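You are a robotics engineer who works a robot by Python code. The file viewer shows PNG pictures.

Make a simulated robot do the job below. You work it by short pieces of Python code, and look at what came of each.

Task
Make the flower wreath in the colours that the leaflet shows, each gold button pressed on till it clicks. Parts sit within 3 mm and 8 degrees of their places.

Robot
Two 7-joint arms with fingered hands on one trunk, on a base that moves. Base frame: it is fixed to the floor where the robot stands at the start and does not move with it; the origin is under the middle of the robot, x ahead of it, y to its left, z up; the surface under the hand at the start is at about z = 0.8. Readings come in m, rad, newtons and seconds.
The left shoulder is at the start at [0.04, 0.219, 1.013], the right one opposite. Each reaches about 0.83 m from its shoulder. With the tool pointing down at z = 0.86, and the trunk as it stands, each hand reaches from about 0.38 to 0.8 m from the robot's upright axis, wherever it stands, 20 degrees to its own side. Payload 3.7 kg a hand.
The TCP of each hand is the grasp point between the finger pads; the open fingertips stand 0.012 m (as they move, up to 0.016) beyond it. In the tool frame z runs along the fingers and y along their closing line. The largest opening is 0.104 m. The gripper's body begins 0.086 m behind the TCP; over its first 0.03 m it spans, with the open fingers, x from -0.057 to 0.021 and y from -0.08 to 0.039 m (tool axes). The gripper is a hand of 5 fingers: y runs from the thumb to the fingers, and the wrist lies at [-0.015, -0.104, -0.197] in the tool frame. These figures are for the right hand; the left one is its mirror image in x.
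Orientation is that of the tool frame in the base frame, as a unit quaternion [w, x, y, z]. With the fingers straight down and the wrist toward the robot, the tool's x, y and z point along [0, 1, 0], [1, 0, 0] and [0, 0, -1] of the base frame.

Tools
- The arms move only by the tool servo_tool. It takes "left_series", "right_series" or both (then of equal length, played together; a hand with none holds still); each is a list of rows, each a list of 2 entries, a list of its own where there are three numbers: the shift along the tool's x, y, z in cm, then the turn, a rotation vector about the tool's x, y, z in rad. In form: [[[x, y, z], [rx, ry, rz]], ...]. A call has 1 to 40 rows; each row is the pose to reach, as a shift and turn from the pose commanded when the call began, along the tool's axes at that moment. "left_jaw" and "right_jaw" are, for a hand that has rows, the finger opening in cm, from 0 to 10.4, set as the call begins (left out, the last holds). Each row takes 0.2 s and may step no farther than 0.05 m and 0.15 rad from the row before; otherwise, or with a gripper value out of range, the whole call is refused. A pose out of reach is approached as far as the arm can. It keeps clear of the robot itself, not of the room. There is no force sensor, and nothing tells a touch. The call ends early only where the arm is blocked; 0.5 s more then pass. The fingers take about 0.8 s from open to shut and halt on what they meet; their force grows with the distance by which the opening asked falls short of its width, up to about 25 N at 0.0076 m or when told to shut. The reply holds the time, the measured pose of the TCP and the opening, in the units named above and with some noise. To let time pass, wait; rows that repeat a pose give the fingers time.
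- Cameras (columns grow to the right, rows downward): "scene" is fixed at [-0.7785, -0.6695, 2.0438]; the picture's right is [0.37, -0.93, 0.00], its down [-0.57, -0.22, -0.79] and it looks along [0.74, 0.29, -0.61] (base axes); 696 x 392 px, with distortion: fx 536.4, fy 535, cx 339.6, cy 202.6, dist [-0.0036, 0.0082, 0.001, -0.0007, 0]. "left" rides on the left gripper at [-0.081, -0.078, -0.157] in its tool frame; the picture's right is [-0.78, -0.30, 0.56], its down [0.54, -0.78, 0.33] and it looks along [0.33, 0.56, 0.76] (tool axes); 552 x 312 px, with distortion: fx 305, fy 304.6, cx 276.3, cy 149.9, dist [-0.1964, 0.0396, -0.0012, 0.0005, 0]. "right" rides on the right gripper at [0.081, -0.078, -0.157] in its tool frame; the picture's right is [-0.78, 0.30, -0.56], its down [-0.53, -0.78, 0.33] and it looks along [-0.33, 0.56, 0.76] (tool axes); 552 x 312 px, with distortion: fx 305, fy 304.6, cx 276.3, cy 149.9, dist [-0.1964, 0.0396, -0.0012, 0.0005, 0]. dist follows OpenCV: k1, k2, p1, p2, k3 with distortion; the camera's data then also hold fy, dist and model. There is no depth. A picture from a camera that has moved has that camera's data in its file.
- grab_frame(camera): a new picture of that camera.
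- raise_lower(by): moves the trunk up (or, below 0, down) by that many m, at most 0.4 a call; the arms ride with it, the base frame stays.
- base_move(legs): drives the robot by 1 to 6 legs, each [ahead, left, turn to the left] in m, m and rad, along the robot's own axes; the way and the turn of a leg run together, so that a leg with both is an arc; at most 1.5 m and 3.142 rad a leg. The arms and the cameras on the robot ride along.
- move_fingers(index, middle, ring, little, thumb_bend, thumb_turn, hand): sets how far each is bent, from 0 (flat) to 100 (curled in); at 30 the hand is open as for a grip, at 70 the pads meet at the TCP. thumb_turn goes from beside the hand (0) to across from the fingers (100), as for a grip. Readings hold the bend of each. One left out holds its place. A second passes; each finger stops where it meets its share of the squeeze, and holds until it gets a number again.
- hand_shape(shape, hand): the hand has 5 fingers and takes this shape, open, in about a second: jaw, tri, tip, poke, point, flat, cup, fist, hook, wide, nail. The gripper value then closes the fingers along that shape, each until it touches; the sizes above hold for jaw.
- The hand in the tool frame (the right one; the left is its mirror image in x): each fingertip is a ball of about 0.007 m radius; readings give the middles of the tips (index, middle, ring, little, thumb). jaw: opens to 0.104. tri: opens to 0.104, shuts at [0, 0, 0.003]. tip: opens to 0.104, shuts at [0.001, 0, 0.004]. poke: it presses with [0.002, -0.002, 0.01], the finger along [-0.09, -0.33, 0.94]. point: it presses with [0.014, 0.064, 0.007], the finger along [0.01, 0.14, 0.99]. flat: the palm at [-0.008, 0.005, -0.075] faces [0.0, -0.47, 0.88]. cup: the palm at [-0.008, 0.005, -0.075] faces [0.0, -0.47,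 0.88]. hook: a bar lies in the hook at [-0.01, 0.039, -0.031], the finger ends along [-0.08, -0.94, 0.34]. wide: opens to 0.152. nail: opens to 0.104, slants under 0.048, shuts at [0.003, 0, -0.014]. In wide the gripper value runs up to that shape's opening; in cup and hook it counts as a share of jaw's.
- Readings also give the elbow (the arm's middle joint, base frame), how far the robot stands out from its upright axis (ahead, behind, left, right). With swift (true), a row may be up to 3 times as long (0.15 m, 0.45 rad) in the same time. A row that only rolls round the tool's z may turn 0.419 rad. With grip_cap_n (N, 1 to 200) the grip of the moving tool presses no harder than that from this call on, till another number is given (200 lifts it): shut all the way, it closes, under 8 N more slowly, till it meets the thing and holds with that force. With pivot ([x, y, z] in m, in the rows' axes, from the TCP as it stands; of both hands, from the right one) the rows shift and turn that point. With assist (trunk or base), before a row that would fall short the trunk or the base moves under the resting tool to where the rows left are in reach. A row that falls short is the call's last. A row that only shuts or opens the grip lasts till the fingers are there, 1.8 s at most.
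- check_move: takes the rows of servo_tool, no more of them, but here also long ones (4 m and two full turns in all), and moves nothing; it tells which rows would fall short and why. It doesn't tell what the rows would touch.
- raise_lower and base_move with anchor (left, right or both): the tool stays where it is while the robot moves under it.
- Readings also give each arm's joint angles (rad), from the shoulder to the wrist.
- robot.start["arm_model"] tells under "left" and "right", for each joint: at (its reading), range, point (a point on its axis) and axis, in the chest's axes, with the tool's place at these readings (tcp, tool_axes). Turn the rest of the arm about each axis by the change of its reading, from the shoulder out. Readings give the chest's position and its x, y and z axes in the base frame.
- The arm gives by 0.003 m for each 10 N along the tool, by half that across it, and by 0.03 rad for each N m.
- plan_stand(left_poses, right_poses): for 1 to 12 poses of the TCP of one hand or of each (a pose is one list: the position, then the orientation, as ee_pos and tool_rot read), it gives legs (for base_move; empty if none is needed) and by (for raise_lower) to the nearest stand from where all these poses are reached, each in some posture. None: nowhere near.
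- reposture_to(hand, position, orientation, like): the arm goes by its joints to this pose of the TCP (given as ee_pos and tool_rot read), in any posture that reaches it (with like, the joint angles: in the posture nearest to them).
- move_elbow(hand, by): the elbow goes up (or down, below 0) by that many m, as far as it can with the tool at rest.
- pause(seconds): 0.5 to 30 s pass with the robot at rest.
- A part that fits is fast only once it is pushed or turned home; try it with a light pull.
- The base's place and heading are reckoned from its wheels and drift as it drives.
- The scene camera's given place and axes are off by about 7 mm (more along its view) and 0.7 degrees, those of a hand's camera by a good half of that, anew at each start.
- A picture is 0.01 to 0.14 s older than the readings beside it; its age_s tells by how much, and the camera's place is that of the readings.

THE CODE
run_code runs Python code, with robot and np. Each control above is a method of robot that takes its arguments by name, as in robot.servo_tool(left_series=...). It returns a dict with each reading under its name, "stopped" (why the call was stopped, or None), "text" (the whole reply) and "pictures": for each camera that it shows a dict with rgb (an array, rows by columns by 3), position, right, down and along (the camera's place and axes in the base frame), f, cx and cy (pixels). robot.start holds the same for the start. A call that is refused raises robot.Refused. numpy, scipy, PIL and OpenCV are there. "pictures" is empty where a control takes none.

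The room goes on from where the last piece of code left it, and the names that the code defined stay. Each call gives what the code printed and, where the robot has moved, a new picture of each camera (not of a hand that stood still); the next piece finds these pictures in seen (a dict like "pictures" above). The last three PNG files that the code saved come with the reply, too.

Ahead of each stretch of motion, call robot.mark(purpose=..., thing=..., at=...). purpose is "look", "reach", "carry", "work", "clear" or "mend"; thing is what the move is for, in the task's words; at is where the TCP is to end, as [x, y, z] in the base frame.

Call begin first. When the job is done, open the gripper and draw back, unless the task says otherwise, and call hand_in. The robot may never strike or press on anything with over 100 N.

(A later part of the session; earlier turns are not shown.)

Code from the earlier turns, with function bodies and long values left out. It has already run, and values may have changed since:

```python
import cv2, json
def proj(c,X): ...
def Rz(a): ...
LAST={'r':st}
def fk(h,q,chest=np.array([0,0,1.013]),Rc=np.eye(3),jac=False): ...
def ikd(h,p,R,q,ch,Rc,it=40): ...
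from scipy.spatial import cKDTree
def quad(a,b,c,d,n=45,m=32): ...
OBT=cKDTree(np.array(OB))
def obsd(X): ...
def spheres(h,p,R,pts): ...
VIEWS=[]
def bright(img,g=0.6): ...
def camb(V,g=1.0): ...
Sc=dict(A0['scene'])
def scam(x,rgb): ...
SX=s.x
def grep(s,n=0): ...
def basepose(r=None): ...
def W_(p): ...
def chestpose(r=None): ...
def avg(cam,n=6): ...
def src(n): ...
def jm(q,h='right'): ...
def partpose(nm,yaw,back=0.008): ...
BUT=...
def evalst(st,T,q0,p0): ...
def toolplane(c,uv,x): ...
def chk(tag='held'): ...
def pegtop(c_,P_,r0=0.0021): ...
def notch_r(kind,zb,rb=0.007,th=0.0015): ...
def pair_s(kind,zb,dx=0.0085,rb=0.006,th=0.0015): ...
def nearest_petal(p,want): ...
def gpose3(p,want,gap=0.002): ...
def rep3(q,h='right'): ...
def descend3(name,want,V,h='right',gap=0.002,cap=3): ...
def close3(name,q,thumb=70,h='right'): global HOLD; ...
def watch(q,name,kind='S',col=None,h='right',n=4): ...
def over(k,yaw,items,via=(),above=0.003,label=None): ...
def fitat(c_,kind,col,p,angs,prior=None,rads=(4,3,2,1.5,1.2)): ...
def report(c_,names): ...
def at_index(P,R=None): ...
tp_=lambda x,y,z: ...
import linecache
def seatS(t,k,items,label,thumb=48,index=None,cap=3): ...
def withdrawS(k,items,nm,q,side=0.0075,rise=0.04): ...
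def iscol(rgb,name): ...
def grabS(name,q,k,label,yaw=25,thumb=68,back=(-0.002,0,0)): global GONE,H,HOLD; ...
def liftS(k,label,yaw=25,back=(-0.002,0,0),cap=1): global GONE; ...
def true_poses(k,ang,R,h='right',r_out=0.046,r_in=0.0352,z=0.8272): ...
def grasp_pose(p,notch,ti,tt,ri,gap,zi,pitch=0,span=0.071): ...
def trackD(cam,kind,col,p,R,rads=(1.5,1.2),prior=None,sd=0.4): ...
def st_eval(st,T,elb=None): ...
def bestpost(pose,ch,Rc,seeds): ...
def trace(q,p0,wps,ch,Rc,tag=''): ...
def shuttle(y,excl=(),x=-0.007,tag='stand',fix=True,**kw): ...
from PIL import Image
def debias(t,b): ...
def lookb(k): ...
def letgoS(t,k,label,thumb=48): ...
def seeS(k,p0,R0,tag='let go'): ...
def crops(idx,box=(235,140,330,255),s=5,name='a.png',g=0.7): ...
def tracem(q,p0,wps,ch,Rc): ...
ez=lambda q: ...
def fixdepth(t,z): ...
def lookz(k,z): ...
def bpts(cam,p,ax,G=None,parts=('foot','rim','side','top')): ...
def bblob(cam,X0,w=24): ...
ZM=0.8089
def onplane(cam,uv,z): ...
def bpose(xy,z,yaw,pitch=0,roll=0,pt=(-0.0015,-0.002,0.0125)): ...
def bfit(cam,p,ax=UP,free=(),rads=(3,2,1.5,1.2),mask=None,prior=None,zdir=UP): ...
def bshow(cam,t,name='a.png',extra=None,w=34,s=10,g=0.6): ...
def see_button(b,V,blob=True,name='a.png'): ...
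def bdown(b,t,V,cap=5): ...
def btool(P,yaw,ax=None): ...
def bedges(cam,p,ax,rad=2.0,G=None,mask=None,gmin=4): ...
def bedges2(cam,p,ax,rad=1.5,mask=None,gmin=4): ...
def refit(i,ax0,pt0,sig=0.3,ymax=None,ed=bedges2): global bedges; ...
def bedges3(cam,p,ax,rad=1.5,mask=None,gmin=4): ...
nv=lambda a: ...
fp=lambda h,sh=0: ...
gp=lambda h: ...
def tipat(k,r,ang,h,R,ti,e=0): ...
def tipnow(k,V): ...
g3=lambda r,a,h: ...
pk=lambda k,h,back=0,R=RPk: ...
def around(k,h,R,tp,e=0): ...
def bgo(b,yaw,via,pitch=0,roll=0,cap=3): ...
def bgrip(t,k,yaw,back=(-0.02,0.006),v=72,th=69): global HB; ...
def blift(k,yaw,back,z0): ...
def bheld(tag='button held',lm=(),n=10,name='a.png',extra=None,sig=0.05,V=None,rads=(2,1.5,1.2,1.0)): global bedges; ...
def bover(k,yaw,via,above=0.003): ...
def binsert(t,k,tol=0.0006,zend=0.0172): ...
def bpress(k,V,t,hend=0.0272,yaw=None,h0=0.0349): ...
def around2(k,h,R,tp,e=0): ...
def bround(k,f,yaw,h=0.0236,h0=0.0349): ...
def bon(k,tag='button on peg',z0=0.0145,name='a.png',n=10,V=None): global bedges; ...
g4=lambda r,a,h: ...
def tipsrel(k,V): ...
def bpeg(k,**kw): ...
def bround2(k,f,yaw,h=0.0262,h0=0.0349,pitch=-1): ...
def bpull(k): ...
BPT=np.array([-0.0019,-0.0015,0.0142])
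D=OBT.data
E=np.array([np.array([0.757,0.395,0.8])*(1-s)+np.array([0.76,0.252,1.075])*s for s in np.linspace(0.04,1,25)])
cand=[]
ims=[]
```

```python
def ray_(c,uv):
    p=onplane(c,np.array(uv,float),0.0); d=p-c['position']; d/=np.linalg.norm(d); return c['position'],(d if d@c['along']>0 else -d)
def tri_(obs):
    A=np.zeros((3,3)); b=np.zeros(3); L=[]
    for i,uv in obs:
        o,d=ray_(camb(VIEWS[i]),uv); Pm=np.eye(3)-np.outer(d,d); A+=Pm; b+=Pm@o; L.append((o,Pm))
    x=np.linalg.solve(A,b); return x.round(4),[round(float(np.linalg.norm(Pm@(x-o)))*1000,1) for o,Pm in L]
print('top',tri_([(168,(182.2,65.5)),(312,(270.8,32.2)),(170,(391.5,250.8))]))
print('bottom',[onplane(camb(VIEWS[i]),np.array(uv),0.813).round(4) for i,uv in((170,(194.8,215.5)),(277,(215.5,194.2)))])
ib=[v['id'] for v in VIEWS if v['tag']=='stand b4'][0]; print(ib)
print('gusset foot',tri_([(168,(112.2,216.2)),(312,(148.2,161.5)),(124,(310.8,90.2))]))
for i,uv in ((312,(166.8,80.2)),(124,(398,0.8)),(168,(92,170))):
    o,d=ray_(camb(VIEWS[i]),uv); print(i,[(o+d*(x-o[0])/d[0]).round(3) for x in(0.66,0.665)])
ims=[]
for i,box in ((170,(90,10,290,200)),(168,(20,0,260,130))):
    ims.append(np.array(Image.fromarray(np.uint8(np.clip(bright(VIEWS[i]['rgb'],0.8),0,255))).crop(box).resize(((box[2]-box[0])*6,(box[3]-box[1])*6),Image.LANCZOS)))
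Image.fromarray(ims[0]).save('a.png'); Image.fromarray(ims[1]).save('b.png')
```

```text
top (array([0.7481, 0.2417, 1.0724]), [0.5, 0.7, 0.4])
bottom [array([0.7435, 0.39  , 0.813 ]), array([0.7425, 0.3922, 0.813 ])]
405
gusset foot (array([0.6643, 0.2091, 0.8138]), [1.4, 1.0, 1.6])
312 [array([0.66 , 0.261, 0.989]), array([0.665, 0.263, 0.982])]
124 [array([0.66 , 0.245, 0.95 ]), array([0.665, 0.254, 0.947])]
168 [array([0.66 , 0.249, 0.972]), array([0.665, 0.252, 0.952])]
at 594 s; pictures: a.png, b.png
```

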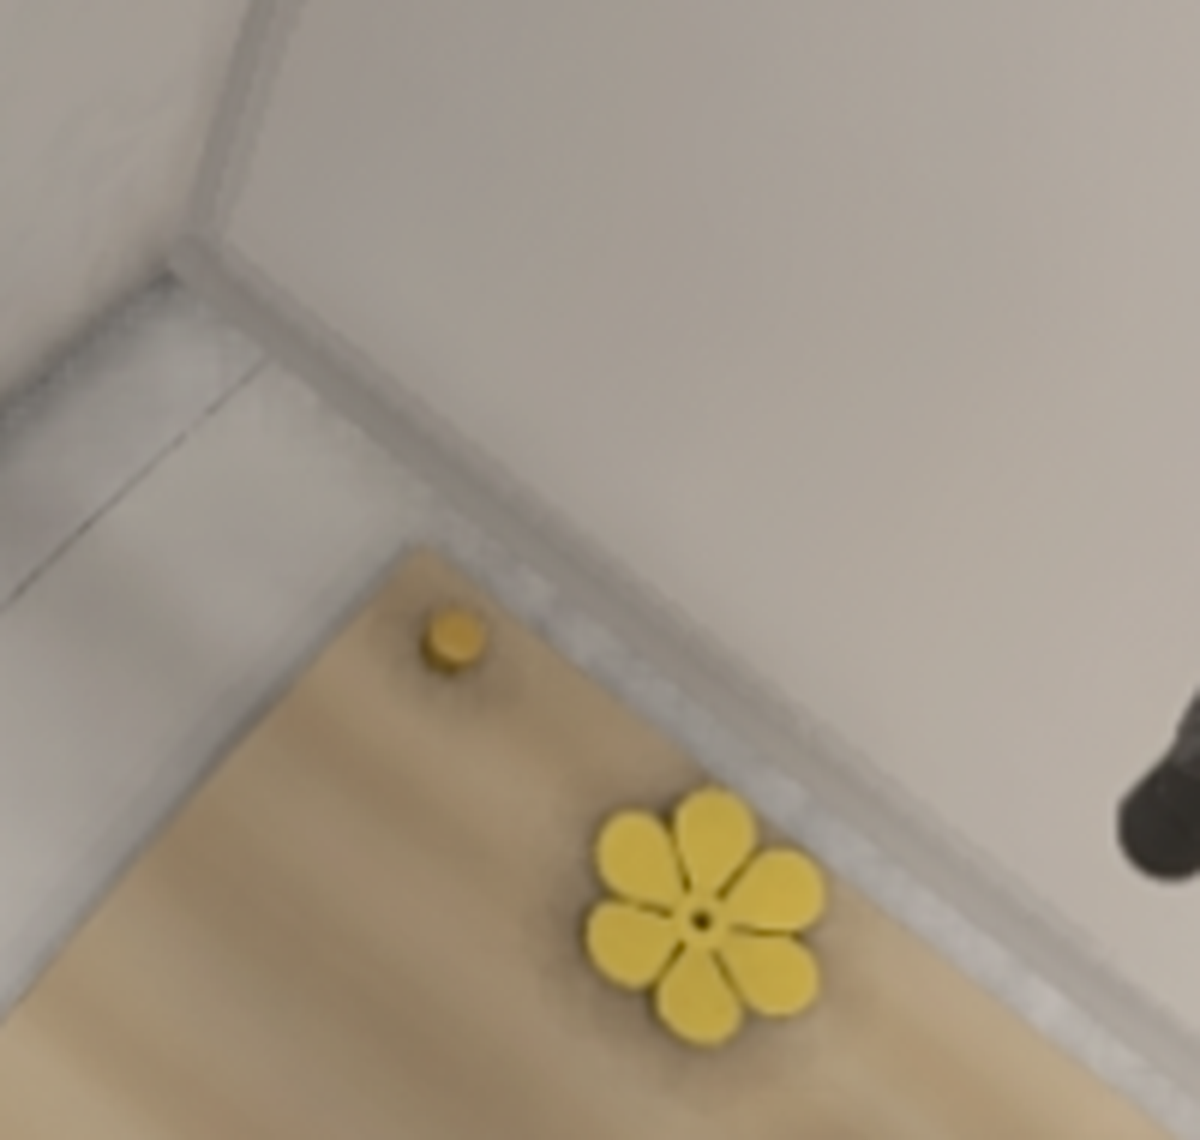

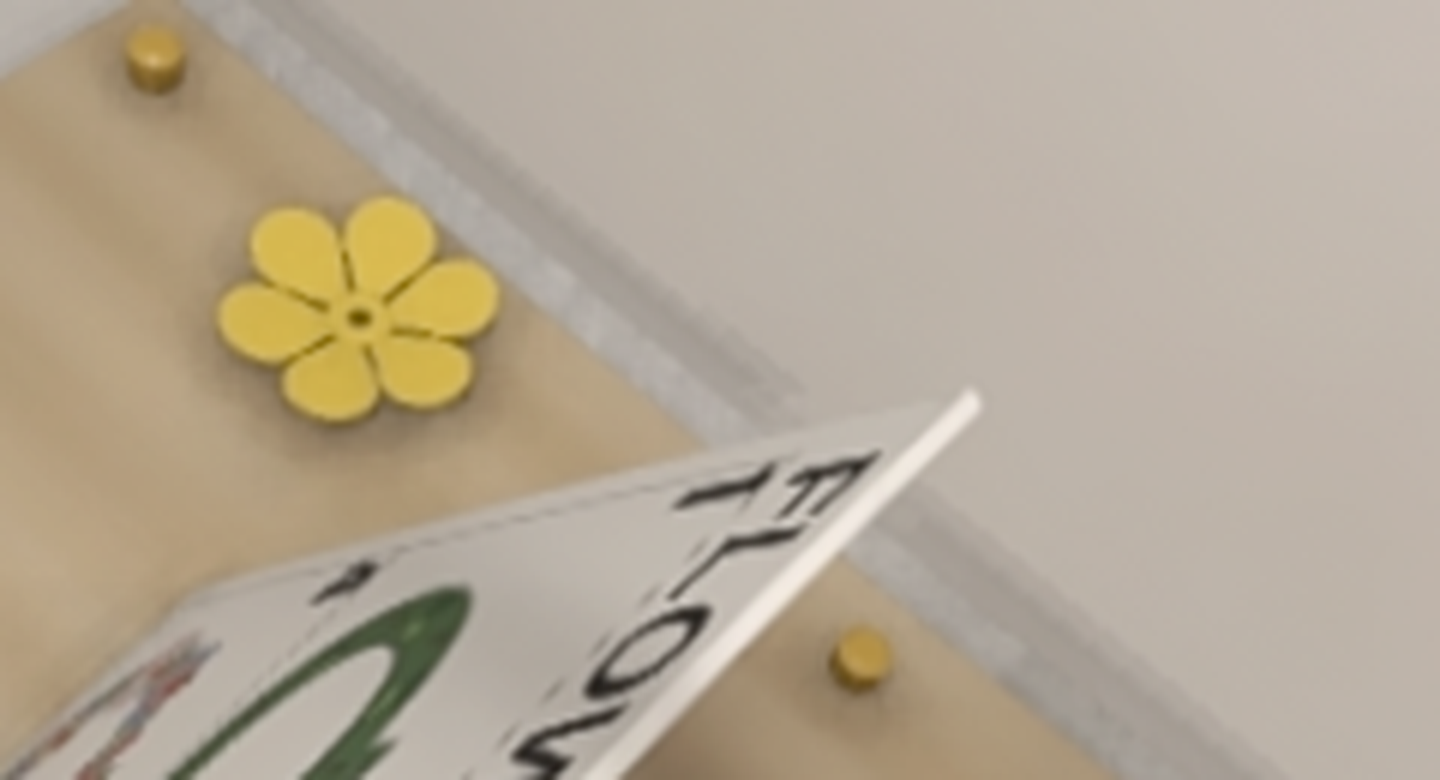

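```python
OB2=quad((0.312,0.380,0.813),(0.743,0.391,0.813),(0.748,0.2417,1.0724),(0.317,0.231,1.0724),110,76)
for x,dy in ((0.402,-0.006),(0.663,0)): OB2+=quad((x,0.209+dy,0.813),(x,0.385+dy,0.813),(x,0.268+dy,1.025),(x,0.267+dy,1.025),40,54)
OBT=cKDTree(np.array(OB2))
def seg_(a,b,r0,r1,n): return [(np.array(a)*(1-s)+np.array(b)*s,r0*(1-s)+r1*s) for s in np.linspace(0,1,n)]
HS=[]
for x in (-0.038,-0.018,0.002): HS+=seg_((x,0.019,-0.094),(x*0.75-0.004,-0.05,-0.135),0.02,0.024,5)
HS+=seg_((0.003,-0.04,-0.10),(0.0,-0.042,-0.05),0.021,0.016,4)+seg_((0,-0.042,-0.05),(0,-0.025,0.003),0.013,0.009,5)
for x0,x1 in ((0.012,0.006),(-0.009,-0.011)): HS+=seg_((x0,0.027,-0.088),((x0+x1)/2,0.036,-0.045),0.011,0.011,4)+seg_(((x0+x1)/2,0.036,-0.045),(x1,0.018,0.004),0.010,0.008,5)
for x0,x1 in ((-0.028,-0.025),(-0.047,-0.036)): HS+=seg_((x0,0.025,-0.088),(x0,0.018,-0.045),0.011,0.011,4)+seg_((x0,0.018,-0.045),(x1,-0.010,-0.055),0.010,0.009,3)
HS+=seg_((-0.015,-0.06,-0.152),(-0.015,-0.104,-0.197),0.037,0.045,4)+seg_((0.03,-0.075,-0.165),(0.075,-0.084,-0.167),0.012,0.012,4)+[(np.array((0.085,-0.085,-0.167)),0.026)]
HSP=np.array([h[0] for h in HS]); HSR=np.array([h[1] for h in HS])
def handclear(p,R):
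    S=p+HSP@R.T; d=obsd(S); return (d[0]-HSR).min(),(d[1]+0.004-HSR).min(),(d[2]-HSR).min(),int((d[0]-HSR).argmin())
for b in ('b6','b5','b7'):
    print(b)
    for yaw in range(-120,136,15):
        out=[]
        for pit,roll in ((0,0),(-8,0),(8,0),(0,-14),(0,14),(-8,14),(-8,-14),(0,25),(0,-25)):
            G=bpose(BUT[b],ZM,yaw,pit,roll,pt=BPT); l,w,bx,i=handclear(*G); m=min(l,w,bx)
            if m>0.004: out.append('p%d r%d: L%d W%d B%d wx%.2f'%(pit,roll,l*1000,w*1000,min(bx*1000,99),(G[0]+G[1]@[-0.015,-0.104,-0.197])[0]))
        if out: print('  ',yaw,' | '.join(out))
```

```text
b6
   -60 p0 r-25: L19 W4 B99 wx0.79
   -45 p0 r-25: L6 W45 B99 wx0.76
   75 p-8 r14: L25 W46 B99 wx0.80 | p0 r25: L8 W13 B99 wx0.85
   90 p0 r0: L5 W70 B99 wx0.79 | p-8 r0: L4 W70 B99 wx0.79 | p0 r14: L13 W20 B99 wx0.84 | p-8 r14: L24 W25 B99 wx0.83
b5
   -30 p0 r25: L11 W14 B99 wx0.71
   60 p-8 r-14: L8 W8 B99 wx0.76
   75 p0 r-14: L33 W4 B99 wx0.79 | p-8 r-14: L47 W7 B99 wx0.79 | p0 r-25: L5 W17 B99 wx0.75
   90 p0 r-14: L71 W8 B99 wx0.81 | p-8 r-14: L78 W9 B99 wx0.82 | p0 r-25: L49 W22 B99 wx0.78
   105 p0 r-14: L72 W14 B99 wx0.84 | p-8 r-14: L82 W7 B99 wx0.85 | p0 r-25: L64 W27 B99 wx0.80
   120 p0 r-25: L74 W23 B99 wx0.84
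b7
   -60 p0 r25: L95 W27 B13 wx0.71
   -45 p0 r25: L95 W21 B26 wx0.70
   -30 p0 r14: L116 W6 B10 wx0.73 | p0 r25: L98 W12 B43 wx0.71
   -15 p-8 r14: L117 W10 B16 wx0.71 | p0 r25: L92 W5 B63 wx0.72
   0 p-8 r14: L105 W8 B43 wx0.72
   15 p-8 r0: L127 W6 B30 wx0.72
   30 p-8 r0: L101 W4 B65 wx0.74 | p0 r-14: L139 W4 B17 wx0.74 | p-8 r-14: L130 W13 B32 wx0.72
   45 p-8 r-14: L107 W8 B63 wx0.73 | p0 r-25: L133 W11 B36 wx0.72
   60 p-8 r-14: L83 W6 B63 wx0.75 | p0 r-25: L124 W13 B49 wx0.73
   75 p-8 r-14: L70 W5 B67 wx0.78 | p0 r-25: L100 W16 B56 wx0.75
   90 p0 r-14: L95 W6 B64 wx0.81 | p-8 r-14: L67 W7 B73 wx0.81 | p0 r-25: L82 W20 B64 wx0.77
   105 p0 r-14: L68 W12 B67 wx0.84 | p-8 r-14: L42 W5 B76 wx0.85 | p0 r-25: L49 W25 B70 wx0.80
   120 p0 r-25: L24 W21 B77 wx0.83
at 594 s; pictures: none, as the robot has not moved
```

```python
K=np.array([[0.91,y,0.04] for y in np.linspace(-0.9,-0.5,9)])
for v in VIEWS:
    if v['h']!='right': continue
    c=camb(v); d=K-c['position']; u=proj(c,K); ok=((d@c['along'])/np.linalg.norm(d,axis=1)>0.62)&(u[:,0]>3)&(u[:,0]<549)&(u[:,1]>3)&(u[:,1]<309)
    hid=(u[:,0]>290)&(u[:,1]>85+np.maximum(0,u[:,0]-385)*0.75)
    s=(c['position'][2]-0.8)/(c['position'][2]-0.04); yy=c['position'][1]+s*d[:,1]
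    if (ok&~hid&(yy<-0.43)).sum()>=2: print(v['id'],v['tag'],c['position'].round(2),u[ok&~hid&(yy<-0.43)][[0,-1]].round(0).tolist())
S_=avg('scene',8); Image.fromarray(np.uint8(np.clip(S_['rgb'],0,255))).crop((400,170,540,392)).resize((840,1332),Image.LANCZOS).save('a.png')
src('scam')
```

```text
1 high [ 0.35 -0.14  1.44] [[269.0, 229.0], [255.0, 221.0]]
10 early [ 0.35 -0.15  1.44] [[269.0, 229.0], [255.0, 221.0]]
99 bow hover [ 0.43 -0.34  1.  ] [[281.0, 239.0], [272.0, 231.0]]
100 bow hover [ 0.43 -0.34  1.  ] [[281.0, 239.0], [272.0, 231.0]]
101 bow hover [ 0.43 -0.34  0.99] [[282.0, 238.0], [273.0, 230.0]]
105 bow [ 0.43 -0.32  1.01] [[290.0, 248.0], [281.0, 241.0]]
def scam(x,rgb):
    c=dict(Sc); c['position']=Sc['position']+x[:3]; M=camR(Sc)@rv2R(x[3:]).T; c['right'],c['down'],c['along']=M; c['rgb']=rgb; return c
at 594 s; pictures: a.png
```

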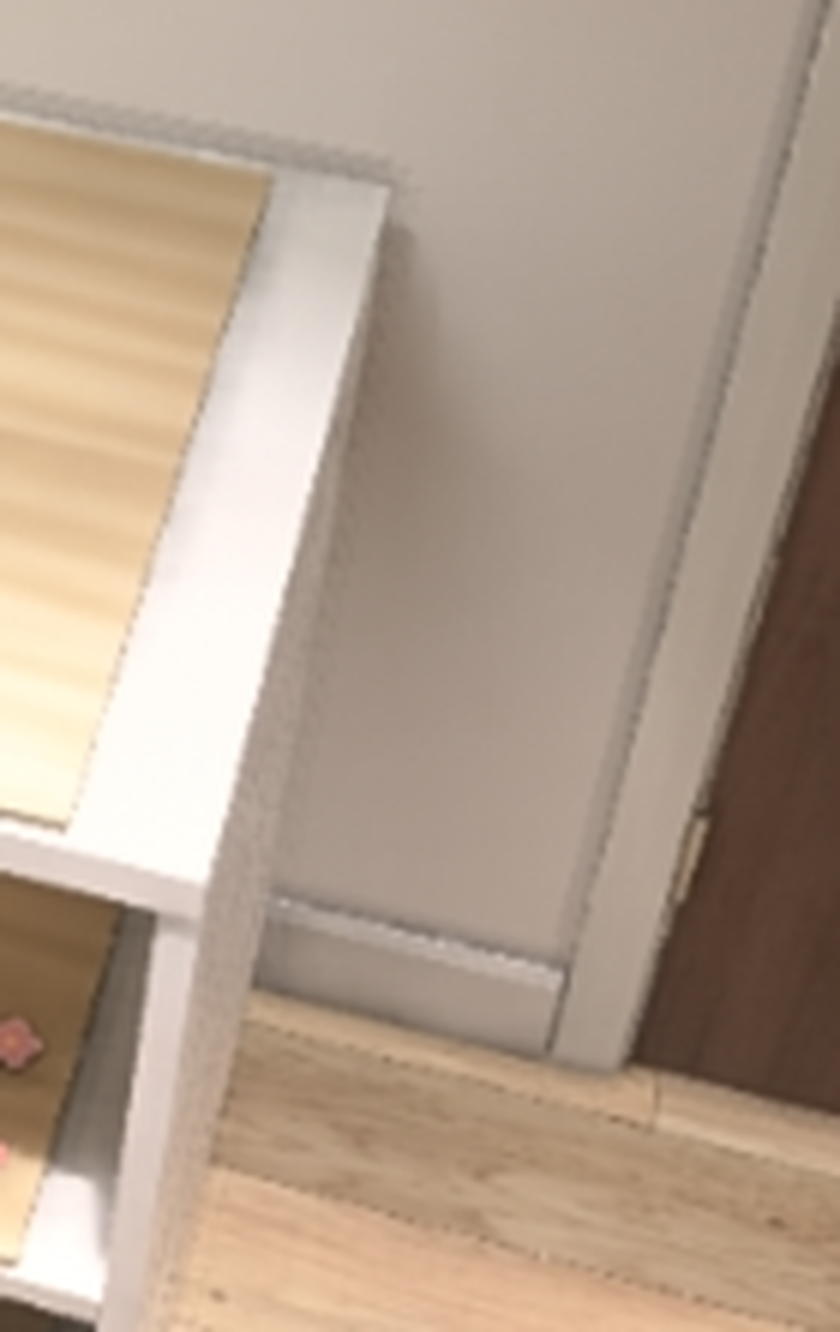

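```python
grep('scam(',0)
z2p=lambda u,v:np.array([400+u/6-0.5,170+v/6-0.5])
# refine the scene camera on known points
S0=np.uint8(np.clip(S_['rgb'],0,255))
kp=[(np.array([0.7481,0.2417,1.0724]),(260.5,124.5)),(np.r_[0.4335,-0.2495,ZM+0.007],(355,264)),(np.r_[0.853,0.256,ZM+0.007],(277,167)),(np.r_[0.8069,0.0965,ZM+0.007],(306,183))]
for X,uv in kp: print(proj(Sc,X).round(1),uv)
Image.fromarray(S0).crop((200,110,360,290)).resize((1120,1260),Image.LANCZOS).save('a.png')
for nm,uv,z in (('foot',z2p(253,987),0),('foot',z2p(548,1052),0),('table corner',z2p(388,186),0.805),('mat corner',z2p(272,175),0.809),('front corner',z2p(208,884),0.805),('back edge',z2p(0,112),0.805)):
    print(nm,onplane(Sc,uv,z).round(3))
```

```text
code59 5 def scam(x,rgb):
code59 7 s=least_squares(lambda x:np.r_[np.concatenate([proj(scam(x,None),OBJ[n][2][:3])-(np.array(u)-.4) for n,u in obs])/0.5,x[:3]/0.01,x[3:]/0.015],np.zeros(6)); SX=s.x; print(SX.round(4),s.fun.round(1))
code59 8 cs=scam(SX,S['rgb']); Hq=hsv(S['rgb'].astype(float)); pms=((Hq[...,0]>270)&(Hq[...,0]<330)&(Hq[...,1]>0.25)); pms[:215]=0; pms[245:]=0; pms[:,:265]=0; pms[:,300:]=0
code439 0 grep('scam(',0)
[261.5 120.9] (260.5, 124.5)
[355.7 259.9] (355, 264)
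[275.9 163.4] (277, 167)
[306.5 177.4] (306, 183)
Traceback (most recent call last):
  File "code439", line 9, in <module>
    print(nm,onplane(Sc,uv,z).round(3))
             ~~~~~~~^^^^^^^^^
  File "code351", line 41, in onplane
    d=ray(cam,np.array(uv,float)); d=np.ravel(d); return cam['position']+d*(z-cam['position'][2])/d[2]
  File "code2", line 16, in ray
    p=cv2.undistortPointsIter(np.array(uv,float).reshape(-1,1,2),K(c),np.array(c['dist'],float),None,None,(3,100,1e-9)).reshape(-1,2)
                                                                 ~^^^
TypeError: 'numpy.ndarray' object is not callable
at 594 s; pictures: a.png
```

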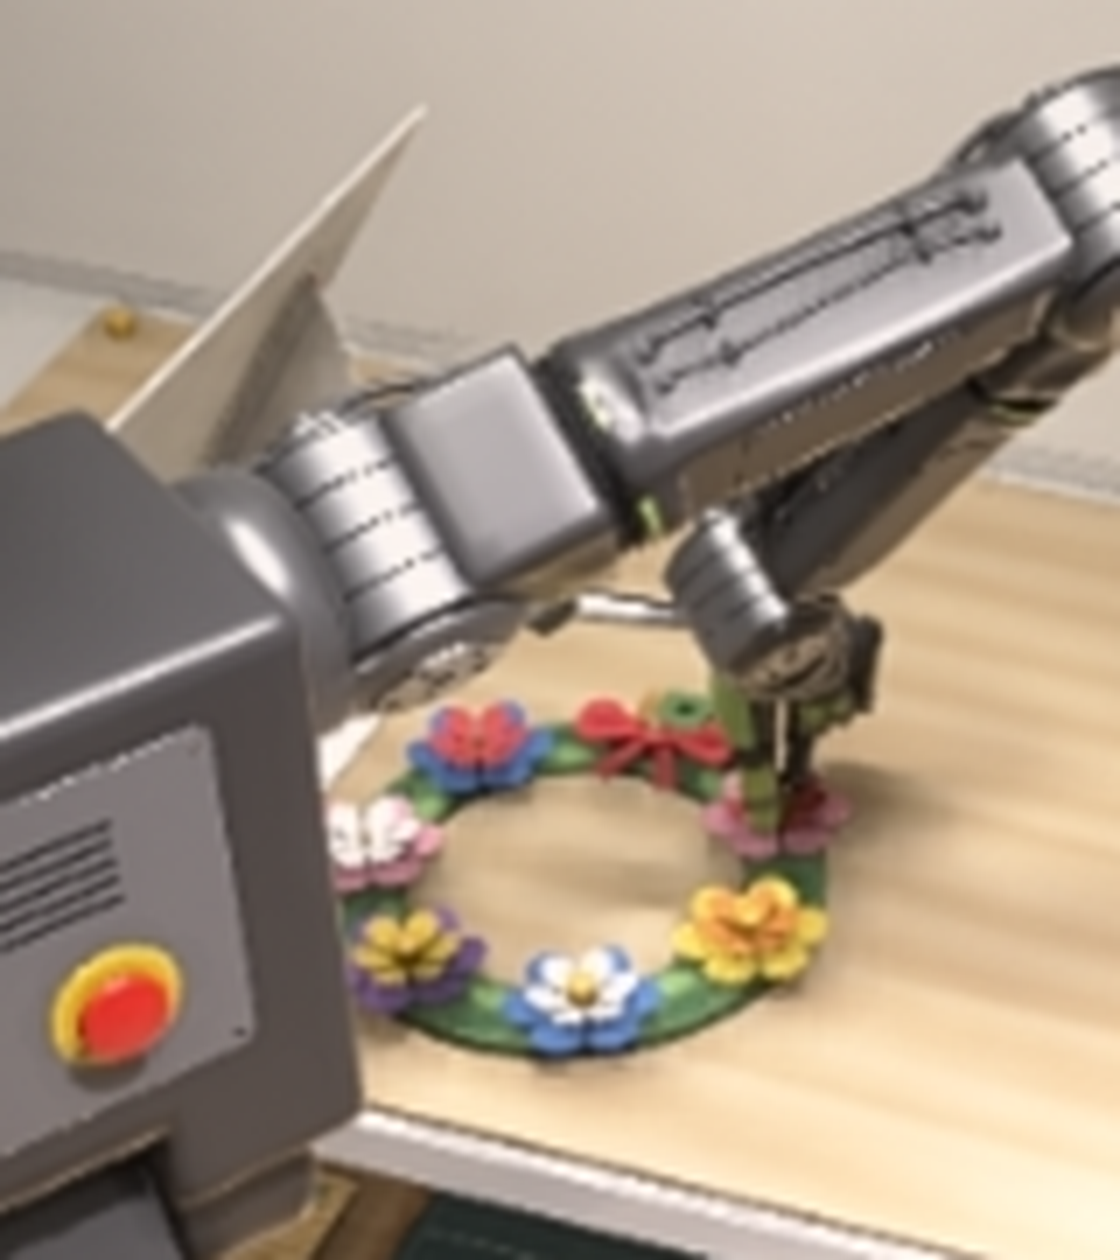

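```python
for l in linecache.cache['code2'][2]:
    if l.startswith('def K('): print(l); exec(l)
import re
defs=set()
for k_,e_c in linecache.cache.items():
    if k_.startswith('code') and len(e_c)>2:
        for l in e_c[2]:
            m_=re.match(r'def (\w+)\(',l)
            if m_: defs.add(m_.group(1))
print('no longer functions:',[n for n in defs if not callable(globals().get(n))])
cs=scam(SX,S0)
for X,uv in kp: print(proj(cs,X).round(1),uv)
for nm,uv,z in (('foot',z2p(253,987),0),('foot',z2p(548,1052),0),('table corner',z2p(388,186),0.805),('mat corner',z2p(272,175),0.809),('front corner',z2p(208,884),0.805),('back edge',z2p(0,112),0.805)):
    print(nm,onplane(cs,uv,z).round(3))
xf=onplane(cs,z2p(548,1052),0)[0]; o,d=ray_(cs,z2p(560,990)); zt=(o+d*(xf-o[0])/d[0])[2]; print('skirting height',zt,'wall x',onplane(cs,z2p(563,967),zt).round(3),onplane(cs,z2p(272,893),zt).round(3))
```

```text
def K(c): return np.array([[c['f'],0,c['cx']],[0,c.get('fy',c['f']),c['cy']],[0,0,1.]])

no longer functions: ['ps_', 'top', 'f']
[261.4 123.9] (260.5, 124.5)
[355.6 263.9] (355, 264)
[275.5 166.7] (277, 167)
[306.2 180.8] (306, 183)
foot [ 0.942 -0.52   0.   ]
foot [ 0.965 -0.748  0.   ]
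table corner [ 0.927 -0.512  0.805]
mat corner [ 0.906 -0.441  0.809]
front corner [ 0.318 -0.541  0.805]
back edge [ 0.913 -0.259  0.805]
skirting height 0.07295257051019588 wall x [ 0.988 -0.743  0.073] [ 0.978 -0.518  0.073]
at 594 s; pictures: none, as the robot has not moved
```

```python
ims=[]
for i in (391,393):
    c=camb(VIEWS[i]); print(i,c['position'].round(3))
    box=(430,60,552,210); a=np.array(Image.fromarray(np.uint8(np.clip(bright(c['rgb'],0.8),0,255))).crop(box).resize((122*6,150*6),Image.LANCZOS))
    for x0,col in ((0.935,(255,0,0)),(0.965,(0,255,255))):
        for z in (0,0.073):
            X=np.array([[x0-0.025*y,y,z] for y in np.linspace(-1.6,-0.6,40)])
            for u in proj(c,X): cv2.circle(a,(int((u[0]-box[0]+.5)*6),int((u[1]-box[1]+.5)*6)),2,col,-1)
    ims.append(a)
Image.fromarray(np.hstack(ims)).save('a.png')
for v in VIEWS:
    if v['h']!='right': continue
    c=camb(v); X=np.array([[0.97,y,0.04] for y in np.linspace(-2.0,-0.55,30)]); d=X-c['position']; u=proj(c,X); ok=((d@c['along'])/np.linalg.norm(d,axis=1)>0.62)&(u[:,0]>3)&(u[:,0]<549)&(u[:,1]>3)&(u[:,1]<309)
    hid=(u[:,0]>250)&(u[:,1]>85+np.maximum(0,u[:,0]-400)*0.8); s=(c['position'][2]-0.8)/(c['position'][2]-0.04); yy=c['position'][1]+s*d[:,1]; m=ok&~hid&(yy<-0.54)
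    if m.sum()>=2: print(v['id'],v['tag'],c['position'].round(2),u[m][[0,-1]].round(0).tolist())
```

```text
391 [ 0.334 -0.183  0.982]
393 [ 0.334 -0.162  1.021]
at 594 s; pictures: a.png
```

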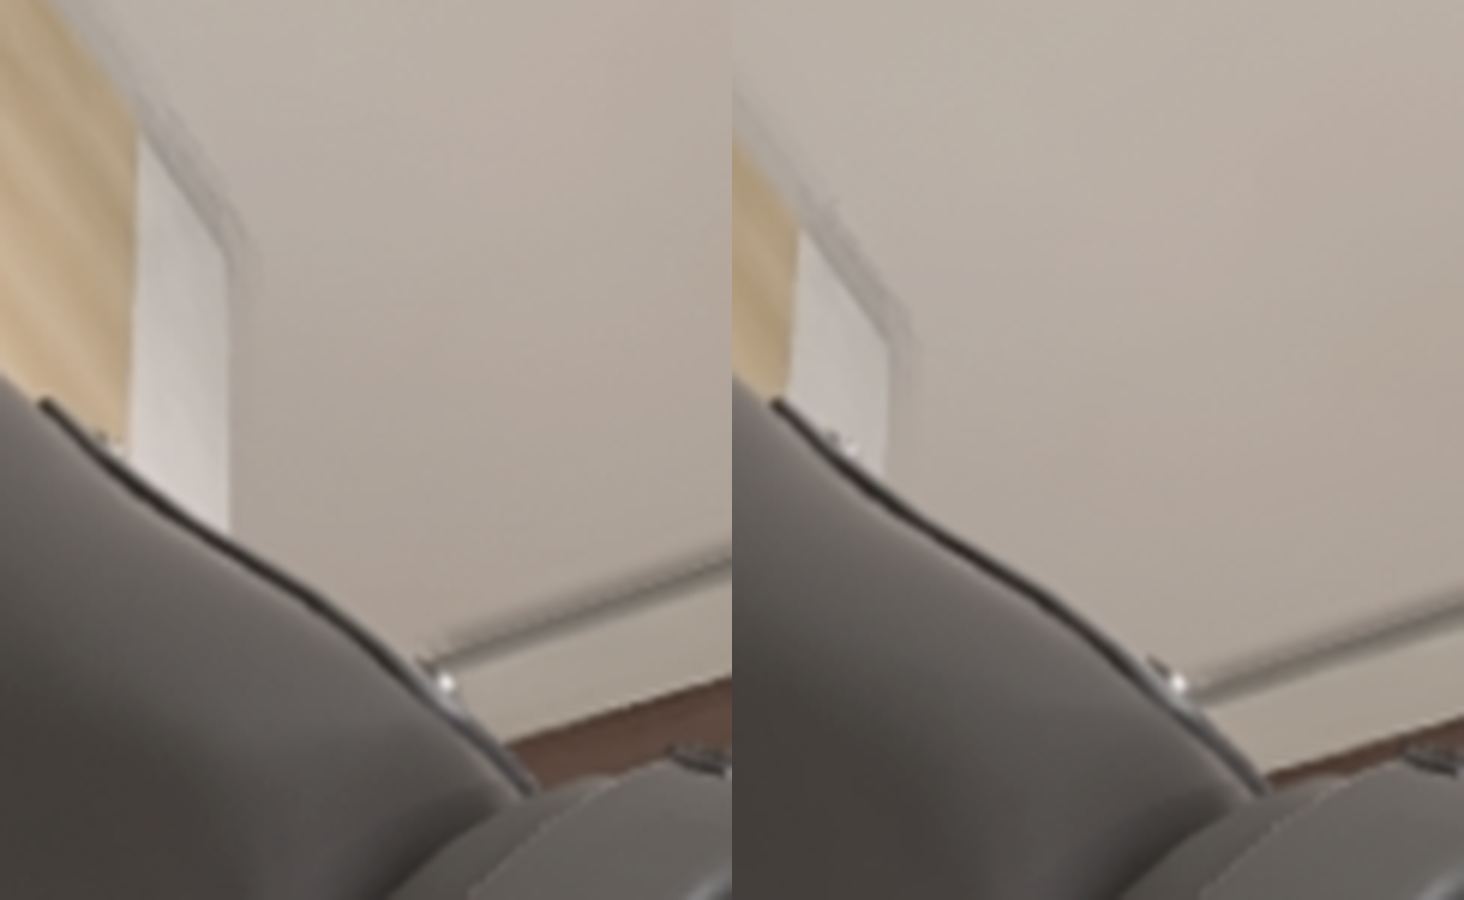

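```python
def bearing(c,uv):
    o,d=ray_(c,uv); return o[:2],np.degrees(np.arctan2(d[1],d[0]))
hb=[bearing(camb(VIEWS[391]),(430+u/6-.5,60+v/6-.5)) for u,v in((460,672),(730,575))]+[bearing(camb(VIEWS[393]),(430+(u-732)/6-.5,60+v/6-.5)) for u,v in((1210,706),(1460,618))]
sb=[bearing(cs,z2p(*uv)) for uv in((567,965),(700,490),(826,15))]
print(hb,sb)
for o,a in hb:
    o2,a2=sb[1]; A=np.c_[Rz(a)[:2,0],-Rz(a2)[:2,0]]; s=np.linalg.solve(A,o2-o); print((o+s[0]*Rz(a)[:2,0]).round(3))
print('table corner by hand camera',tri_([(391,(430+228/6-.5,60+255/6-.5)),(393,(430+(890-732)/6-.5,60+340/6-.5))]),[onplane(camb(VIEWS[391]),np.array((430+228/6-.5,60+255/6-.5)),z).round(3) for z in(0.8,0.805)])
o,a=bearing(camb(VIEWS[391]),(430+228/6-.5,60+255/6-.5)); o2,a2=bearing(cs,z2p(388,186)); A=np.c_[Rz(a)[:2,0],-Rz(a2)[:2,0]]; s=np.linalg.solve(A,o2-o); print('table corner by bearings',(o+s[0]*Rz(a)[:2,0]).round(3))
```

```text
[(array([ 0.33389235, -0.18337397]), np.float64(-42.63074763157071)), (array([ 0.33389235, -0.18337397]), np.float64(-42.401123213774945)), (array([ 0.33435332, -0.16184179]), np.float64(-43.67335055131594)), (array([ 0.33435332, -0.16184179]), np.float64(-43.435585342351736))] [(array([-0.77607151, -0.66064368]), np.float64(-2.749044501210485)), (array([-0.77607151, -0.66064368]), np.float64(-2.7765119697005844)), (array([-0.77607151, -0.66064368]), np.float64(-2.675585003515087))]
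[ 0.943 -0.744]
[ 0.948 -0.744]
[ 0.944 -0.744]
[ 0.95  -0.744]
table corner by hand camera (array([ 0.9456, -0.5241,  0.7954]), [0.8, 0.8]) [array([ 0.931, -0.517,  0.8  ]), array([ 0.915, -0.508,  0.805])]
table corner by bearings [ 0.923 -0.512]
at 594 s; pictures: none, as the robot has not moved
```

```python
def obsd(X):
    d=OBT.query(X)[0]
    wall=0.924-0.028*X[:,1]-X[:,0]
    q=np.maximum(np.c_[0.26-X[:,0],0.64-X[:,1],X[:,2]-1.16],0); box=np.linalg.norm(q,axis=1)
    return d,wall,box
def handclear(p,R):
    S=p+HSP@R.T; d=obsd(S); return (d[0]-HSR).min(),(d[1]-HSR).min(),(d[2]-HSR).min(),int((d[0]-HSR).argmin())
def armclear(q,ch,Rc):
    p,R,pts=fk('right',q,ch,Rc); S,r=spheres('right',p,R,pts); S=S[:18]; r=r[:18].copy(); r[8:16]=np.linspace(0.055,0.045,8); r[16]=0.055; r[17]=0.048; d=obsd(S); return min((d[0]-r).min(),(d[1]-r).min(),(d[2]-r).min())
ch,Rc=chestpose(); q0=np.array(LAST['r']['right_joint angles']); b0=basepose()
p,R,pts=fk('right',q0,ch,Rc); print('shoulder',pts[1].round(3),pts[2].round(3),'wrist',pts[5].round(3),pts[6].round(3),(R.T@(pts[5]-p)).round(3),(R.T@(pts[6]-p)).round(3),np.linalg.norm(pts[3]-pts[1]),np.linalg.norm(pts[5]-pts[3]))
qb4=np.array([0.733,1.253,-1.011,1.087,1.0,-0.719,0.799])
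import time; t0=time.time()
for b in ('b5','b6'):
    res=[]
    for yaw in range(30,121,10):
        for pit in (-8,0,6):
            for roll in (-25,-18,-12,-6,0,6,12):
                G=bpose(BUT[b],ZM,yaw,pit,roll,pt=BPT); l,w,bx,i=handclear(*G)
                if min(l,w)<0.006: continue
                best=None
                for y in (0.14,0.22):
                    for dz in (0,-0.1):
                        d=np.array([0,y-b0[1],dz]); q,e=ikd('right',G[0],G[1],qb4,ch+d,Rc,it=60)
                        if e>0.001: continue
                        a=armclear(q,ch+d,Rc); s_=(min(a,0.02)+0.02*min(q[3],0.7),y,dz,q,a)
                        if best is None or s_[0]>best[0]: best=s_
                if best is not None and best[3][3]>0.3: res.append((yaw,pit,roll,l,w,best))
    print(b,len(res),round(time.time()-t0))
    for yaw,pit,roll,l,w,(s_,y,dz,q,a) in res: print('  yaw',yaw,'p',pit,'r',roll,'L%d W%d A%d'%(l*1000,w*1000,a*1000),'y',y,'dz',dz,q.round(2))
```

```text
shoulder [ 0.202 -0.04   1.218] [ 0.268 -0.104  1.244] wrist [ 0.444 -0.08   1.047] [ 0.477 -0.071  1.004] [-0.015 -0.104 -0.197] [-0.015 -0.071 -0.153] 0.31784694275873726 0.29352658480487587
b5 30 13
  yaw 30 p -8 r 12 L10 W10 A68 y 0.14 dz -0.1 [ 0.91  1.14 -0.87  0.74  1.56 -0.66 -0.03]
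  yaw 40 p -8 r 0 L10 W15 A49 y 0.14 dz -0.1 [ 0.95  1.14 -0.92  0.78  1.47 -0.68 -0.18]
  yaw 40 p -8 r 6 L19 W8 A62 y 0.22 dz -0.1 [ 0.8   1.28 -0.86  0.74  1.91 -0.7  -0.5 ]
  yaw 50 p -8 r -6 L16 W16 A50 y 0.14 dz -0.1 [ 0.96  1.13 -0.92  0.76  1.56 -0.69 -0.46]
  yaw 50 p -8 r 0 L31 W11 A60 y 0.22 dz -0.1 [ 0.85  1.26 -0.88  0.69  1.96 -0.76 -0.76]
  yaw 60 p -8 r -12 L14 W20 A55 y 0.14 dz -0.1 [ 0.95  1.14 -0.92  0.76  1.67 -0.68 -0.74]
  yaw 60 p -8 r -6 L31 W14 A58 y 0.22 dz -0.1 [ 0.84  1.24 -0.84  0.66  1.99 -0.81 -1.01]
  yaw 60 p -8 r 0 L50 W8 A47 y 0.22 dz -0.1 [ 1.01  1.12 -0.82  0.35  1.98 -0.99 -1.14]
  yaw 60 p 0 r -12 L16 W15 A27 y 0.22 dz -0.1 [ 0.92  1.23 -0.91  0.75  1.67 -0.82 -0.78]
  yaw 60 p 0 r -6 L23 W9 A43 y 0.22 dz -0.1 [ 1.03  1.14 -0.87  0.51  1.73 -0.96 -0.93]
  yaw 70 p -8 r -25 L8 W34 A58 y 0.14 dz -0.1 [ 0.9   1.22 -1.02  0.93  1.68 -0.52 -0.88]
  yaw 70 p -8 r -18 L23 W26 A63 y 0.14 dz -0.1 [ 0.92  1.15 -0.91  0.77  1.79 -0.69 -1.03]
  yaw 70 p -8 r -12 L38 W19 A58 y 0.22 dz -0.1 [ 0.84  1.24 -0.83  0.64  2.05 -0.85 -1.26]
  yaw 70 p 0 r -18 L11 W22 A32 y 0.22 dz -0.1 [ 0.87  1.27 -0.91  0.81  1.76 -0.78 -0.99]
  yaw 70 p 0 r -12 L29 W16 A42 y 0.22 dz -0.1 [ 0.97  1.18 -0.87  0.58  1.79 -0.94 -1.11]
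  yaw 70 p 6 r -18 L9 W19 A10 y 0.22 dz -0.1 [ 0.97  1.21 -0.94  0.75  1.58 -0.88 -0.89]
  yaw 70 p 6 r -12 L24 W13 A25 y 0.22 dz -0.1 [ 1.09  1.11 -0.91  0.49  1.62 -1.01 -1.06]
  yaw 80 p -8 r -25 L39 W35 A73 y 0.14 dz -0.1 [ 0.88  1.18 -0.9   0.79  1.94 -0.67 -1.33]
  yaw 80 p -8 r -18 L52 W27 A58 y 0.22 dz -0.1 [ 0.82  1.23 -0.8   0.62  2.13 -0.9  -1.53]
  yaw 80 p 0 r -25 L20 W33 A42 y 0.14 dz -0.1 [ 0.98  1.14 -0.96  0.79  1.65 -0.73 -1.09]
  yaw 80 p 0 r -18 L35 W24 A47 y 0.22 dz -0.1 [ 0.91  1.22 -0.86  0.65  1.88 -0.91 -1.33]
  yaw 80 p 6 r -25 L6 W31 A18 y 0.14 dz -0.1 [ 1.05  1.09 -0.99  0.76  1.47 -0.81 -0.96]
  yaw 80 p 6 r -18 L24 W22 A25 y 0.22 dz -0.1 [ 0.99  1.18 -0.9   0.64  1.7  -0.96 -1.2 ]
  yaw 90 p -8 r -25 L67 W37 A59 y 0.22 dz -0.1 [ 0.77  1.24 -0.77  0.6   2.23 -0.94 -1.81]
  yaw 90 p 0 r -25 L49 W36 A58 y 0.22 dz -0.1 [ 0.82  1.26 -0.84  0.73  2.02 -0.86 -1.58]
  yaw 90 p 0 r -18 L62 W27 A43 y 0.22 dz -0.1 [ 1.06  1.1  -0.83  0.36  1.89 -1.11 -1.67]
  yaw 90 p 6 r -25 L33 W35 A34 y 0.22 dz -0.1 [ 0.88  1.26 -0.9   0.78  1.83 -0.86 -1.4 ]
  yaw 90 p 6 r -18 L48 W26 A40 y 0.22 dz -0.1 [ 1.07  1.11 -0.87  0.45  1.76 -1.08 -1.52]
  yaw 100 p 0 r -25 L62 W39 A50 y 0.22 dz -0.1 [ 0.95  1.16 -0.8   0.46  2.01 -1.09 -1.88]
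  yaw 100 p 6 r -25 L55 W39 A49 y 0.22 dz -0.1 [ 0.93  1.2  -0.85  0.61  1.9  -1.01 -1.71]
b6 2 16
  yaw 70 p -8 r 12 L9 W64 A40 y 0.22 dz -0.1 [ 0.86  1.18 -0.8   0.65  2.1  -1.09 -0.99]
  yaw 80 p -8 r 6 L13 W72 A34 y 0.22 dz -0.1 [ 0.92  1.14 -0.8   0.59  2.06 -1.18 -1.19]
at 594 s; pictures: none, as the robot has not moved
```

```python
HSR[-1]=0.021; HSP[-1]=(0.084,-0.083,-0.164)
def part(i): return 'palm' if i<15 else 'thumb' if i<24 else 'idx/mid' if i<42 else 'ring/lit' if i<56 else 'wrist' if i<60 else 'cam'
BP2=np.array([-0.0019,0.003,0.0142])
for b,yaws in (('b6',(70,75,80,85,90,95)),('b5',(40,45,50,55,60))):
    print(b)
    for yaw in yaws:
        for pit in (-6,-3):
            for roll in ((0,3,6,9,12) if b=='b6' else (-9,-6,-3,0,3)):
                G=bpose(BUT[b],ZM,yaw,pit,roll,pt=BP2); l,w,bx,i=handclear(*G); l2,w2,_,i2=handclear(G[0]+[0,0,0.016],G[1])
                if min(l,l2)<0.010 or w<0.011: continue
                out=[]
                for y,dz in ((0.2,-0.1),(0.2,-0.16),(0.25,-0.16)):
                    d=np.array([0,y-b0[1],dz]); q,e=ikd('right',G[0],G[1],qb4,ch+d,Rc,it=60)
                    out.append('-' if e>0.001 else 'q4 %.2f A%d'%(q[3],armclear(q,ch+d,Rc)*1000))
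                if out[-1]!='-': print('  yaw',yaw,'p',pit,'r',roll,'L%d(%s) hover %d(%s) W%d'%(l*1000,part(i),l2*1000,part(i2),w*1000),out)
```

```text
b6
  yaw 70 p -6 r 12 L14(cam) hover 14(cam) W64 ['q4 0.61 A38', 'q4 0.72 A38', 'q4 0.75 A34']
  yaw 75 p -6 r 9 L15(cam) hover 18(cam) W68 ['q4 0.58 A35', 'q4 0.69 A35', 'q4 0.73 A32']
  yaw 75 p -6 r 12 L24(cam) hover 20(cam) W63 ['q4 0.41 A41', 'q4 0.57 A42', 'q4 0.61 A28']
  yaw 75 p -3 r 12 L18(cam) hover 10(cam) W62 ['q4 0.29 A35', 'q4 0.49 A36', 'q4 0.55 A24']
  yaw 80 p -6 r 6 L17(cam) hover 16(palm) W73 ['q4 0.56 A32', 'q4 0.67 A32', 'q4 0.71 A31']
  yaw 80 p -6 r 9 L23(idx/mid) hover 22(idx/mid) W68 ['q4 0.36 A38', 'q4 0.53 A38', 'q4 0.58 A26']
  yaw 80 p -6 r 12 L27(idx/mid) hover 25(idx/mid) W63 ['-', 'q4 0.31 A45', 'q4 0.39 A18']
  yaw 80 p -3 r 6 L14(cam) hover 15(cam) W72 ['q4 0.52 A25', 'q4 0.63 A25', 'q4 0.68 A25']
  yaw 80 p -3 r 9 L23(cam) hover 15(cam) W67 ['q4 0.25 A30', 'q4 0.47 A32', 'q4 0.54 A23']
  yaw 80 p -3 r 12 L24(cam) hover 16(cam) W62 ['-', '-', 'q4 0.31 A13']
  yaw 85 p -6 r 3 L11(idx/mid) hover 11(palm) W78 ['q4 0.54 A30', 'q4 0.65 A30', 'q4 0.70 A30']
  yaw 85 p -6 r 6 L16(idx/mid) hover 16(idx/mid) W73 ['q4 0.31 A36', 'q4 0.50 A36', 'q4 0.56 A25']
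  yaw 85 p -6 r 9 L21(idx/mid) hover 20(idx/mid) W66 ['-', 'q4 0.21 A42', 'q4 0.35 A16']
  yaw 85 p -3 r 3 L11(idx/mid) hover 10(palm) W77 ['q4 0.52 A23', 'q4 0.63 A23', 'q4 0.68 A23']
  yaw 85 p -3 r 6 L16(idx/mid) hover 16(idx/mid) W72 ['q4 0.24 A26', 'q4 0.46 A29', 'q4 0.54 A22']
  yaw 85 p -3 r 9 L21(idx/mid) hover 20(idx/mid) W64 ['-', '-', 'q4 0.29 A11']
  yaw 90 p -6 r 6 L15(idx/mid) hover 14(idx/mid) W65 ['-', 'q4 0.13 A30', 'q4 0.32 A14']
  yaw 90 p -3 r 3 L10(idx/mid) hover 10(idx/mid) W75 ['q4 0.25 A23', 'q4 0.46 A26', 'q4 0.54 A22']
  yaw 90 p -3 r 6 L15(idx/mid) hover 14(idx/mid) W64 ['-', '-', 'q4 0.30 A10']
b5
  yaw 40 p -6 r 3 L18(cam) hover 10(cam) W12 ['q4 0.78 A54', 'q4 0.86 A54', 'q4 0.87 A42']
  yaw 45 p -6 r -6 L18(cam) hover 10(cam) W19 ['q4 0.89 A39', 'q4 0.97 A39', 'q4 0.98 A39']
  yaw 45 p -6 r -3 L21(cam) hover 13(cam) W17 ['q4 0.83 A46', 'q4 0.91 A46', 'q4 0.92 A42']
  yaw 45 p -6 r 0 L24(cam) hover 16(cam) W13 ['q4 0.77 A54', 'q4 0.85 A54', 'q4 0.86 A41']
  yaw 50 p -6 r -9 L16(cam) hover 17(cam) W20 ['q4 0.90 A40', 'q4 0.97 A40', 'q4 0.98 A40']
  yaw 50 p -6 r -6 L23(cam) hover 21(cam) W18 ['q4 0.83 A47', 'q4 0.91 A47', 'q4 0.92 A42']
  yaw 50 p -6 r -3 L31(cam) hover 24(cam) W15 ['q4 0.76 A54', 'q4 0.84 A54', 'q4 0.85 A41']
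  yaw 50 p -6 r 0 L34(cam) hover 26(cam) W11 ['q4 0.67 A62', 'q4 0.76 A62', 'q4 0.77 A38']
  yaw 50 p -3 r -9 L19(cam) hover 11(cam) W18 ['q4 0.85 A30', 'q4 0.92 A30', 'q4 0.94 A30']
  yaw 50 p -3 r -6 L21(cam) hover 13(cam) W16 ['q4 0.77 A37', 'q4 0.85 A37', 'q4 0.87 A37']
  yaw 50 p -3 r -3 L23(cam) hover 15(cam) W12 ['q4 0.69 A45', 'q4 0.77 A45', 'q4 0.79 A37']
  yaw 55 p -6 r -9 L20(cam) hover 22(cam) W19 ['q4 0.83 A48', 'q4 0.91 A48', 'q4 0.92 A43']
  yaw 55 p -6 r -6 L29(cam) hover 31(cam) W16 ['q4 0.75 A55', 'q4 0.83 A55', 'q4 0.84 A40']
  yaw 55 p -6 r -3 L38(cam) hover 34(cam) W13 ['q4 0.66 A62', 'q4 0.75 A62', 'q4 0.76 A38']
  yaw 55 p -3 r -9 L23(cam) hover 22(cam) W17 ['q4 0.78 A38', 'q4 0.86 A38', 'q4 0.88 A38']
  yaw 55 p -3 r -6 L31(cam) hover 23(cam) W14 ['q4 0.70 A45', 'q4 0.78 A45', 'q4 0.80 A37']
  yaw 55 p -3 r -3 L33(cam) hover 25(cam) W11 ['q4 0.59 A53', 'q4 0.69 A53', 'q4 0.70 A34']
  yaw 60 p -6 r -9 L28(cam) hover 31(cam) W18 ['q4 0.75 A56', 'q4 0.83 A56', 'q4 0.84 A41']
  yaw 60 p -6 r -6 L37(cam) hover 40(cam) W15 ['q4 0.65 A62', 'q4 0.75 A62', 'q4 0.75 A38']
  yaw 60 p -6 r -3 L46(cam) hover 44(cam) W12 ['q4 0.53 A59', 'q4 0.64 A59', 'q4 0.64 A34']
  yaw 60 p -3 r -9 L28(cam) hover 30(cam) W16 ['q4 0.71 A46', 'q4 0.79 A46', 'q4 0.81 A38']
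  yaw 60 p -3 r -6 L37(cam) hover 34(cam) W13 ['q4 0.60 A53', 'q4 0.69 A53', 'q4 0.70 A34']
at 594 s; pictures: none, as the robot has not moved
```

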